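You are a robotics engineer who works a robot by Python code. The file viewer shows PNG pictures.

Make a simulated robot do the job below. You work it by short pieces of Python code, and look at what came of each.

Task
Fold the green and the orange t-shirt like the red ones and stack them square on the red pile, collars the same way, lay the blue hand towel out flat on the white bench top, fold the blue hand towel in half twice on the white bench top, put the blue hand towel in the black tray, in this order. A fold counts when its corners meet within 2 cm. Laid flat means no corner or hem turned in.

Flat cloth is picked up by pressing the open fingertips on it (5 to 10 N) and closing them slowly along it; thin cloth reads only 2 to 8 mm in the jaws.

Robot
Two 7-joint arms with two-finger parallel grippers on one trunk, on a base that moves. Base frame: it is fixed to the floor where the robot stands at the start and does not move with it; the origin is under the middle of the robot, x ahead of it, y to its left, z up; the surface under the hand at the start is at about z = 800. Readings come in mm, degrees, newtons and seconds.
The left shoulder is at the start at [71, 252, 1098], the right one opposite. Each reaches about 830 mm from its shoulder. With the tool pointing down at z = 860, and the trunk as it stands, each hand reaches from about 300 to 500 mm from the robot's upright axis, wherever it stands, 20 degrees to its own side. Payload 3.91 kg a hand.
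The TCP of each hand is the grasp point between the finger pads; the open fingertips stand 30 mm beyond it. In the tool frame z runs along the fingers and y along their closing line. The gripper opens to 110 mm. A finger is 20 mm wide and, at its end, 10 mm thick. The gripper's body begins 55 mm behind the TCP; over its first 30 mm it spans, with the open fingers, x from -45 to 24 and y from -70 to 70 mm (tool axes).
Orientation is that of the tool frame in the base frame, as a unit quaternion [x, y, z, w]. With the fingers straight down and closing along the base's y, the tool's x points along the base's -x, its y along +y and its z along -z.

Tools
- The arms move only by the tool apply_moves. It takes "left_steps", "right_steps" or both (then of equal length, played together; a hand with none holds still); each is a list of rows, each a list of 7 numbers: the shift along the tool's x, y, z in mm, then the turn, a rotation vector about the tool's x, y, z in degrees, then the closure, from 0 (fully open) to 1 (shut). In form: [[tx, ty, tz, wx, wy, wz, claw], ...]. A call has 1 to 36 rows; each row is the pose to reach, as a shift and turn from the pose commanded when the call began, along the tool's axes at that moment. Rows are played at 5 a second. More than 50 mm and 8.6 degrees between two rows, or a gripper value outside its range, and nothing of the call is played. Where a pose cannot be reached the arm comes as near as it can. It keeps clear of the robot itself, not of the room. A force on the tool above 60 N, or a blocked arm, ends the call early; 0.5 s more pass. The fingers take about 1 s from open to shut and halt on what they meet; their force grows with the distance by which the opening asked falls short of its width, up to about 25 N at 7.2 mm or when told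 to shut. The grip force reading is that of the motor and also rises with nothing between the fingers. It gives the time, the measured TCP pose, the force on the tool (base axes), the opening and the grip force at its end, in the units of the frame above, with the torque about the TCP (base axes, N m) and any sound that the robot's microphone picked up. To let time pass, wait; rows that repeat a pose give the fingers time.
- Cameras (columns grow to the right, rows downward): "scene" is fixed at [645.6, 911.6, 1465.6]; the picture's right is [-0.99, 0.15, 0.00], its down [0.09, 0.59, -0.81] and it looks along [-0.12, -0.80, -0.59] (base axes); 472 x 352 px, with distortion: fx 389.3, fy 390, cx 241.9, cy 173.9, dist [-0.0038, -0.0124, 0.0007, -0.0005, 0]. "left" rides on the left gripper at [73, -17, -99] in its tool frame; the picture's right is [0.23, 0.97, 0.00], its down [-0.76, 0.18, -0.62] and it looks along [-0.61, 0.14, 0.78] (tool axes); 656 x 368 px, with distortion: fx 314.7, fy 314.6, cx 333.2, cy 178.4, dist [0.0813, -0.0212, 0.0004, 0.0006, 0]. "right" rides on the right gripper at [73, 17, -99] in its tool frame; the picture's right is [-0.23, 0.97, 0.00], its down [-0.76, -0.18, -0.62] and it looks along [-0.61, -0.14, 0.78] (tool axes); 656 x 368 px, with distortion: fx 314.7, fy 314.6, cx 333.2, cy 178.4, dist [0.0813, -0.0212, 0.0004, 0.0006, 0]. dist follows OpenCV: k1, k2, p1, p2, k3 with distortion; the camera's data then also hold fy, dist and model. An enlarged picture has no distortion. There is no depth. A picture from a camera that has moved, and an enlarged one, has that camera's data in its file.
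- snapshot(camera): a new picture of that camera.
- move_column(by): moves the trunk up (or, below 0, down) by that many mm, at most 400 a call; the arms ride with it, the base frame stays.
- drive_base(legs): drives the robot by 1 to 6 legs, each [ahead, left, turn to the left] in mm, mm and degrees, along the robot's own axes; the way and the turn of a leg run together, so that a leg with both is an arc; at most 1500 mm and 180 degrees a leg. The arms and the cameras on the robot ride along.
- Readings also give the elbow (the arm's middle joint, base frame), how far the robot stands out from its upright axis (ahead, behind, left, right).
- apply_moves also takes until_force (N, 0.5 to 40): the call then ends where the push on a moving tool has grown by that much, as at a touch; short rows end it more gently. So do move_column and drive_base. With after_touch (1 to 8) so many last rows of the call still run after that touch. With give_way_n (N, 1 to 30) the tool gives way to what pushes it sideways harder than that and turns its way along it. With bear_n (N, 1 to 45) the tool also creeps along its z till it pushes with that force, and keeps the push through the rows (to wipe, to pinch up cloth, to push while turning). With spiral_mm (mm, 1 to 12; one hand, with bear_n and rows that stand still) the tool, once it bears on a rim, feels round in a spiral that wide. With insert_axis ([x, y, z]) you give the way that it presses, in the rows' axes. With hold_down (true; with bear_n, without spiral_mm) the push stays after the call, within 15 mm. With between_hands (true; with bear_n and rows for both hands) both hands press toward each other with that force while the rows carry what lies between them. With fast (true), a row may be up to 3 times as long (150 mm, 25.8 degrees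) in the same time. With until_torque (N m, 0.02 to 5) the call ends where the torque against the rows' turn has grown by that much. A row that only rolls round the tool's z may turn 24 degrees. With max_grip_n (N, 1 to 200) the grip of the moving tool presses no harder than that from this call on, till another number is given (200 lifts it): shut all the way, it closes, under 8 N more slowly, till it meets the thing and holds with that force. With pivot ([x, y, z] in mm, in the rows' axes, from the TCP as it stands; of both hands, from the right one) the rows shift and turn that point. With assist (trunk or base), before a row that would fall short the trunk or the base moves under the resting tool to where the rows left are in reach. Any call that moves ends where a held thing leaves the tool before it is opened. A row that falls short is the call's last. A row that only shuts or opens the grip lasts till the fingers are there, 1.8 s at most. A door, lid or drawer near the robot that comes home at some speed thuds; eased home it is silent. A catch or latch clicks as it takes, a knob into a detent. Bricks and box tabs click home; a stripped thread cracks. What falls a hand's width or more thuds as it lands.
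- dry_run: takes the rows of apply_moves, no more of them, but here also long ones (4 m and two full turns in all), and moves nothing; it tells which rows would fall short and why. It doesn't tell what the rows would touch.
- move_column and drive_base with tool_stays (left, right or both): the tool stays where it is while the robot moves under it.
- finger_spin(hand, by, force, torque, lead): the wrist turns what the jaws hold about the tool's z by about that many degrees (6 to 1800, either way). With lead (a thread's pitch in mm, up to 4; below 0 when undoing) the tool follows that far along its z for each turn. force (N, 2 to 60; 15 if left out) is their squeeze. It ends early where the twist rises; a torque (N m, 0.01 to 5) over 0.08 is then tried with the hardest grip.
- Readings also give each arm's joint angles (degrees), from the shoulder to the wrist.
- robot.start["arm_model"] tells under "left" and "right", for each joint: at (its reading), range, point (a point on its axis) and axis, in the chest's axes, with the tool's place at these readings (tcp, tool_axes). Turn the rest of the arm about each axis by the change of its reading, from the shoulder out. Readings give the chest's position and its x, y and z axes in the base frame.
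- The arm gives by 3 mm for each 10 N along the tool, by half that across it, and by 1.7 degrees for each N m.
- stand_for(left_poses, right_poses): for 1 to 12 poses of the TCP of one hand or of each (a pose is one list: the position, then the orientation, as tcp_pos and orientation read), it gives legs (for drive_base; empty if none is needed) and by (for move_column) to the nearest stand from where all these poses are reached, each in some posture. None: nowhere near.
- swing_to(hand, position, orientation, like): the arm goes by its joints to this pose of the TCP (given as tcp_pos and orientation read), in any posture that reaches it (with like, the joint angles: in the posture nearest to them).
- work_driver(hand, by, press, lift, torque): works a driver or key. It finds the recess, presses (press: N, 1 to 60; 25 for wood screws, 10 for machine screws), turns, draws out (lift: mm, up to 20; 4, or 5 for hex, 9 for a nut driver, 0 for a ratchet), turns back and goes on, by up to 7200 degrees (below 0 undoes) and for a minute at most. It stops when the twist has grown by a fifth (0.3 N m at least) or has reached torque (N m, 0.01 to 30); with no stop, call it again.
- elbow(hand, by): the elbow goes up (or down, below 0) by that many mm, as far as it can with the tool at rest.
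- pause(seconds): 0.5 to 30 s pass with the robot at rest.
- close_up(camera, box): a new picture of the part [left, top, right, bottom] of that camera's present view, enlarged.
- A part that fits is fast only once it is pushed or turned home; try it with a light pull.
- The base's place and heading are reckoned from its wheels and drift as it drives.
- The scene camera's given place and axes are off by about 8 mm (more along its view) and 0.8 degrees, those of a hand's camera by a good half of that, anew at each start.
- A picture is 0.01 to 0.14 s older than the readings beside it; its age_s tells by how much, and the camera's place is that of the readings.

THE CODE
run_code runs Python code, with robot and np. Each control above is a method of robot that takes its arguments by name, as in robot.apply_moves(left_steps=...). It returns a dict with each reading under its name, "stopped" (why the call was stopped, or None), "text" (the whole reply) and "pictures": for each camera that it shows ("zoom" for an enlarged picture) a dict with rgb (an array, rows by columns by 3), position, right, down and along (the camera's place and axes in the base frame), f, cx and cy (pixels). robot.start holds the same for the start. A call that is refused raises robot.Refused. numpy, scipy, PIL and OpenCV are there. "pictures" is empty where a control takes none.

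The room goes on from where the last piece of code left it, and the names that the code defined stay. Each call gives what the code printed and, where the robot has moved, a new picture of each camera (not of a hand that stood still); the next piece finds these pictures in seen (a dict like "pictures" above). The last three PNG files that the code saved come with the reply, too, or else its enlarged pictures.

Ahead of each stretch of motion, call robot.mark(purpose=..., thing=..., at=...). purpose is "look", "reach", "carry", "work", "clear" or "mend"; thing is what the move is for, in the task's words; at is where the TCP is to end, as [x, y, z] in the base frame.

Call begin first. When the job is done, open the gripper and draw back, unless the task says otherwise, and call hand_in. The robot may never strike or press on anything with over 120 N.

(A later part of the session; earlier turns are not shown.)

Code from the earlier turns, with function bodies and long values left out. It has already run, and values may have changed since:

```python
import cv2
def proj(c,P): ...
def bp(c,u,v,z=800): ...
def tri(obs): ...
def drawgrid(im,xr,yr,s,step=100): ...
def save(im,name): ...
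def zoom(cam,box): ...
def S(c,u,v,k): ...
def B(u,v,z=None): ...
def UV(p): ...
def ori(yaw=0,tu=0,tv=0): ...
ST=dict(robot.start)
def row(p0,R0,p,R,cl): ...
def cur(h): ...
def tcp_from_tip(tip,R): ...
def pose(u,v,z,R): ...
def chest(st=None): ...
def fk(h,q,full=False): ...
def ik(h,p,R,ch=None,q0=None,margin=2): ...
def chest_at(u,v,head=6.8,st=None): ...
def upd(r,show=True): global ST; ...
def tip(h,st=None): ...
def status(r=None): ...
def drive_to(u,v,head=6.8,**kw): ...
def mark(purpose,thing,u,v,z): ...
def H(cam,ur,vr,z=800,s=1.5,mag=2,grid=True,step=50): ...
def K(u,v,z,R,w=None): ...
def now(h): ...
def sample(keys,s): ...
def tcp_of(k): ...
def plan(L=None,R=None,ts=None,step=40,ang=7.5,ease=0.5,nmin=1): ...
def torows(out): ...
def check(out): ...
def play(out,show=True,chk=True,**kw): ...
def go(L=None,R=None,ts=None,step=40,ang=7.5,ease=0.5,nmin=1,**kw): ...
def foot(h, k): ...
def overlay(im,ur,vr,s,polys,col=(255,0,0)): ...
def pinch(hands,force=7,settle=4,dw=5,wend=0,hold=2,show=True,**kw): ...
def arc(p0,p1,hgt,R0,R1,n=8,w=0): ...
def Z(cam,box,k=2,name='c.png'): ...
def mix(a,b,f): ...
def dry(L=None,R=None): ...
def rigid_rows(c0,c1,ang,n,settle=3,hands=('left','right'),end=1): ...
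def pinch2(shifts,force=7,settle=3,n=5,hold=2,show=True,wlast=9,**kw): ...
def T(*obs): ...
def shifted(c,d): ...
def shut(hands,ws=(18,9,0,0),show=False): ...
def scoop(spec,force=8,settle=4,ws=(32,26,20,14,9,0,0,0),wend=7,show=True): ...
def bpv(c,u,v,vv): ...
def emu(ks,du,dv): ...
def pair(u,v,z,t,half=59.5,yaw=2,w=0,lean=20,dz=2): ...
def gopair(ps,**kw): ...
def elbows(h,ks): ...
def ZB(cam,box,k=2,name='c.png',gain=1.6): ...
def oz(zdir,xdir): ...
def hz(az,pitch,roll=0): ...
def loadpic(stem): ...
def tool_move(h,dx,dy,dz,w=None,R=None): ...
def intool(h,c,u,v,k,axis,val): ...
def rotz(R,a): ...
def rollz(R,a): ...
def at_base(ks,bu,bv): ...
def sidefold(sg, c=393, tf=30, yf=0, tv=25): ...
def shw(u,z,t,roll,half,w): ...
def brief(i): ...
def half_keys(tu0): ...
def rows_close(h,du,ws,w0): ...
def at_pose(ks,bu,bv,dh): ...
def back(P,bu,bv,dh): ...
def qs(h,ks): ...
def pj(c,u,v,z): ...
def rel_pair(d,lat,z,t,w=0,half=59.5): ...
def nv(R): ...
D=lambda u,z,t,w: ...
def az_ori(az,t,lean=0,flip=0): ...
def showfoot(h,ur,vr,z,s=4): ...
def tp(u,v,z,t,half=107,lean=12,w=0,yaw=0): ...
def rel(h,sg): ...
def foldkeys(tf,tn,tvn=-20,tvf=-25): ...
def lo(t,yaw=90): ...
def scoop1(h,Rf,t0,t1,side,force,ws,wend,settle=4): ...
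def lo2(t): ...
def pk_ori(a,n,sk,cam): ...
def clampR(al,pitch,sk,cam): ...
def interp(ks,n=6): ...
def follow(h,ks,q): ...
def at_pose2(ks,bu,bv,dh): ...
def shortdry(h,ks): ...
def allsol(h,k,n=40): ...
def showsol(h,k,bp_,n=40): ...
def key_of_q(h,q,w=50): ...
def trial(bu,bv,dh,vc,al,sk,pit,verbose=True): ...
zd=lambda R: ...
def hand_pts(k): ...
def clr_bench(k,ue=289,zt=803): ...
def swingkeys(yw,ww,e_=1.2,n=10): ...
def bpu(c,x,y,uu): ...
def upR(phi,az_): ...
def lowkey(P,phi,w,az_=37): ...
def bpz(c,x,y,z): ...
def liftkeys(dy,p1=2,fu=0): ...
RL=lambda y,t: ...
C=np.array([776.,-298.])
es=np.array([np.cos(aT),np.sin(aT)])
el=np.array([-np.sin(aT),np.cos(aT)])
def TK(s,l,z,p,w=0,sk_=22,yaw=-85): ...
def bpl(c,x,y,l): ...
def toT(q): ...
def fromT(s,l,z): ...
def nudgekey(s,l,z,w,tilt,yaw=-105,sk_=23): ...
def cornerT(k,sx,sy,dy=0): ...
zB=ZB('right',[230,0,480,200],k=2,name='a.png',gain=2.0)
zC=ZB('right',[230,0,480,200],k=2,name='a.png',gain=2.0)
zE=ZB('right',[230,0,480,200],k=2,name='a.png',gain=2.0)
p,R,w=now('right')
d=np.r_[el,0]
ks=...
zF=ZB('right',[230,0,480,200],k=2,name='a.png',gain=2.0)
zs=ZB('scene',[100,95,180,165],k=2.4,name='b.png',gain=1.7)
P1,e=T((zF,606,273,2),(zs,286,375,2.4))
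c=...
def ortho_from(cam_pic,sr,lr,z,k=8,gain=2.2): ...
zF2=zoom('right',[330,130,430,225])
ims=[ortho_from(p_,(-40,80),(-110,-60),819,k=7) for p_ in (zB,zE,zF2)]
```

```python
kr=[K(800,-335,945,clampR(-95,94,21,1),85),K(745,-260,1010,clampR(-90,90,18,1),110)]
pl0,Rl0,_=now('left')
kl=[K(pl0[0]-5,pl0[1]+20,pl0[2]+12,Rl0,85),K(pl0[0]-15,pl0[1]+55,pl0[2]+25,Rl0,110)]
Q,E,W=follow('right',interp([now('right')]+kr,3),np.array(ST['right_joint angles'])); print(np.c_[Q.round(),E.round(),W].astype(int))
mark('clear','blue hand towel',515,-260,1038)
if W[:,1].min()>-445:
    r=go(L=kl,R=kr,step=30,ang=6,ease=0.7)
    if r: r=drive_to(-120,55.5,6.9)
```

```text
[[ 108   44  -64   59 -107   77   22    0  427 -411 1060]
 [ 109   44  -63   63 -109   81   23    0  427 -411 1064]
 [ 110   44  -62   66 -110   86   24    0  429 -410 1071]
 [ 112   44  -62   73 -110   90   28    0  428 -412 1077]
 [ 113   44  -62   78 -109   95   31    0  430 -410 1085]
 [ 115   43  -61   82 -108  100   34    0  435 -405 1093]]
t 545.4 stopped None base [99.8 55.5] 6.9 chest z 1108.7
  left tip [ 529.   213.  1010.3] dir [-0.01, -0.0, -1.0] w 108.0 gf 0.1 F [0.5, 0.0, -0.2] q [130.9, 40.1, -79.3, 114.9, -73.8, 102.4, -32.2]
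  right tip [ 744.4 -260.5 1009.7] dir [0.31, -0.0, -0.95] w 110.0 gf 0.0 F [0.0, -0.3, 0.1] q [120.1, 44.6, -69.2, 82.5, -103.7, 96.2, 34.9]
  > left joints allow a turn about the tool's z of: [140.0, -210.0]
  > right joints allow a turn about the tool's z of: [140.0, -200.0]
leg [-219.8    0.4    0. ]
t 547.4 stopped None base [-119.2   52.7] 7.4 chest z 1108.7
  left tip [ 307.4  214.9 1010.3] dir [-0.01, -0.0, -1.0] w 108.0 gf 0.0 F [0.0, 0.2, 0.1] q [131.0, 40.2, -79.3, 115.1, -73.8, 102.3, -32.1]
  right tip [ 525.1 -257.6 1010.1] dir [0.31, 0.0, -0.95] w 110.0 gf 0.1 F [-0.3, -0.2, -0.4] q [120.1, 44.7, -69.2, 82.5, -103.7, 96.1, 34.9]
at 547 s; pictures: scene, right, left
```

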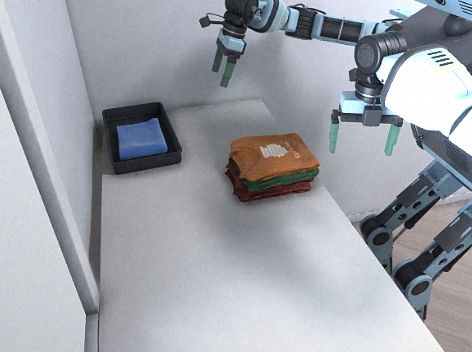

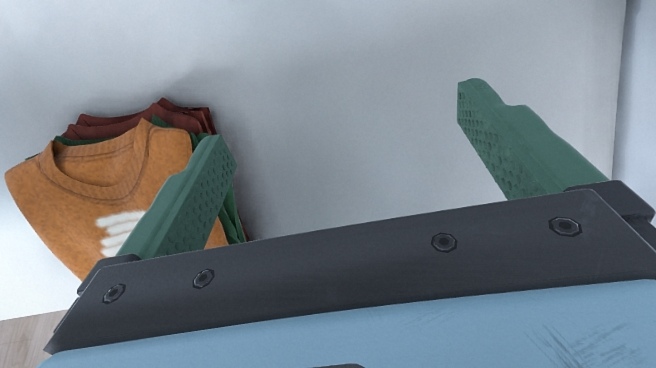

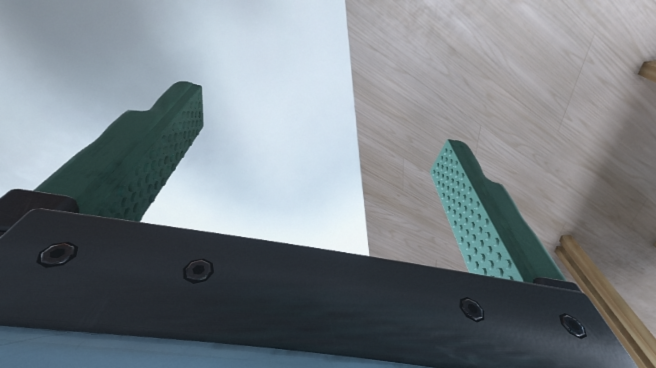

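```python
z1=ZB('scene',[210,115,335,215],k=2.4,name='a.png',gain=1.15)
z2=ZB('scene',[90,90,200,185],k=2.4,name='b.png',gain=1.6)
s0=robot.start['pictures']['scene']['rgb']; s1=robot.snapshot(camera='scene')['pictures']['scene']['rgb']
crop=lambda im: cv2.resize(im[85:220,90:340],None,fx=4,fy=4,interpolation=cv2.INTER_CUBIC)
save(np.vstack([crop(s0),crop(s1)]),'c.png')
```

```text
at 547 s; pictures: a.png, b.png, c.png
```

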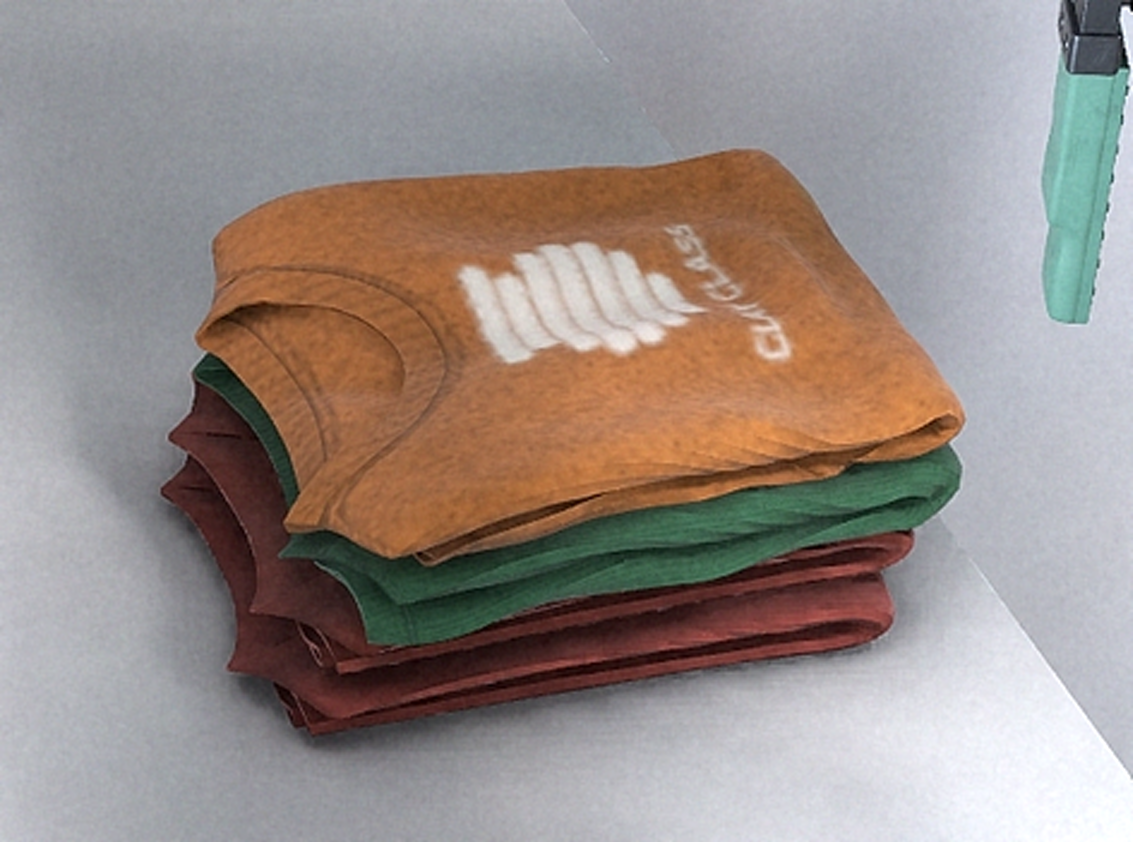

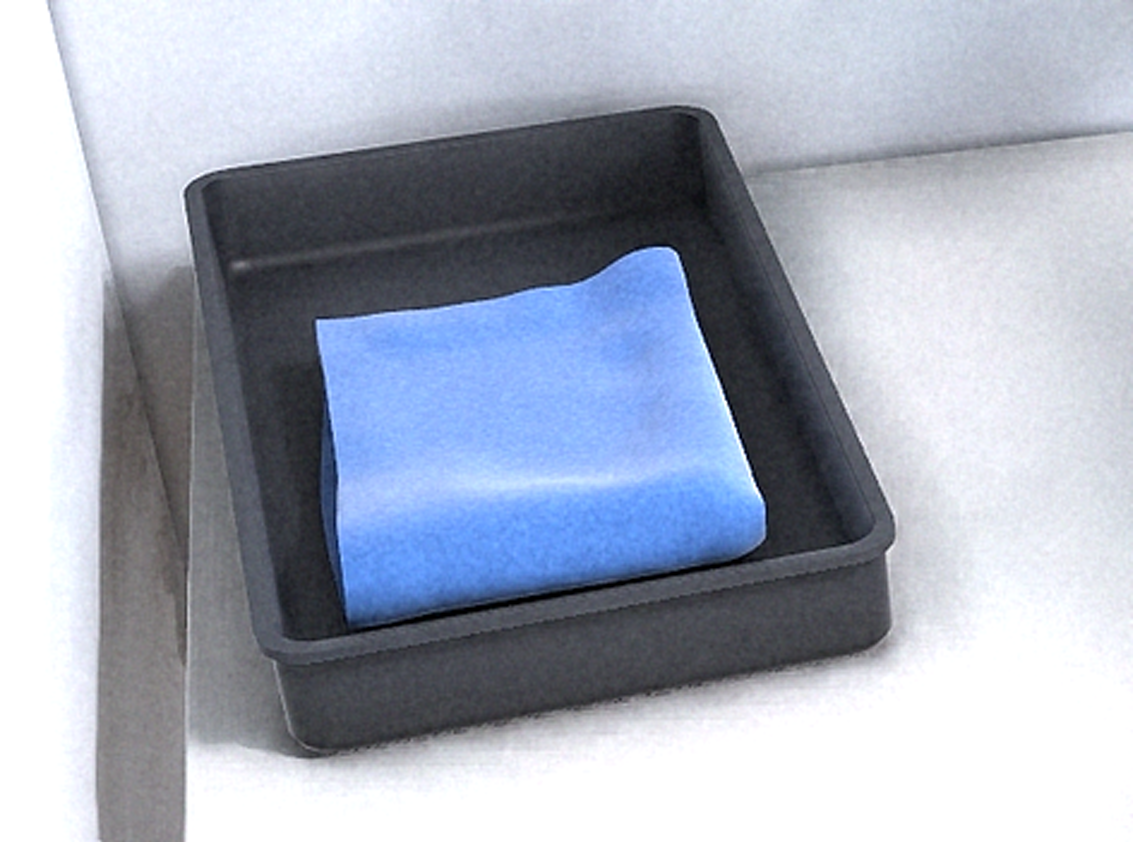

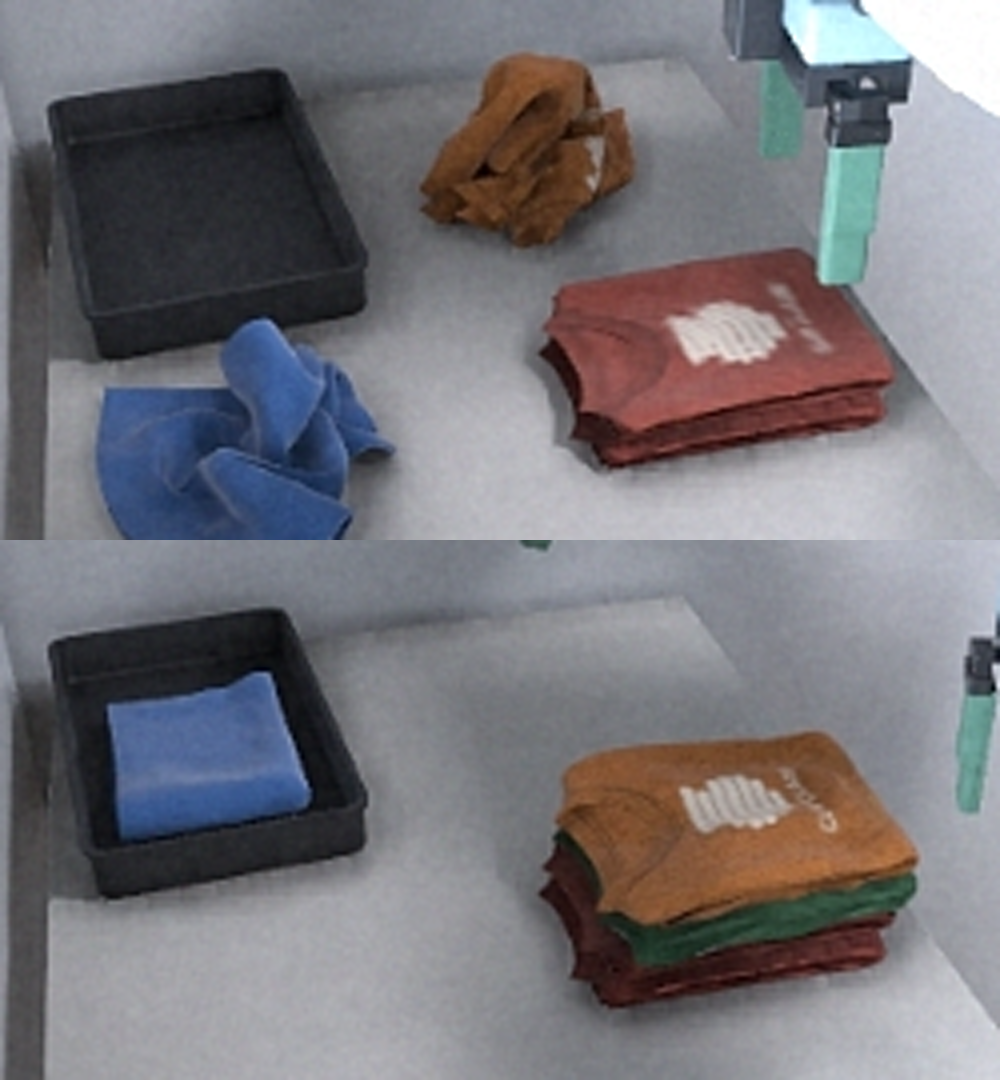

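Request:
hand_in()

```text
Handed in.
```

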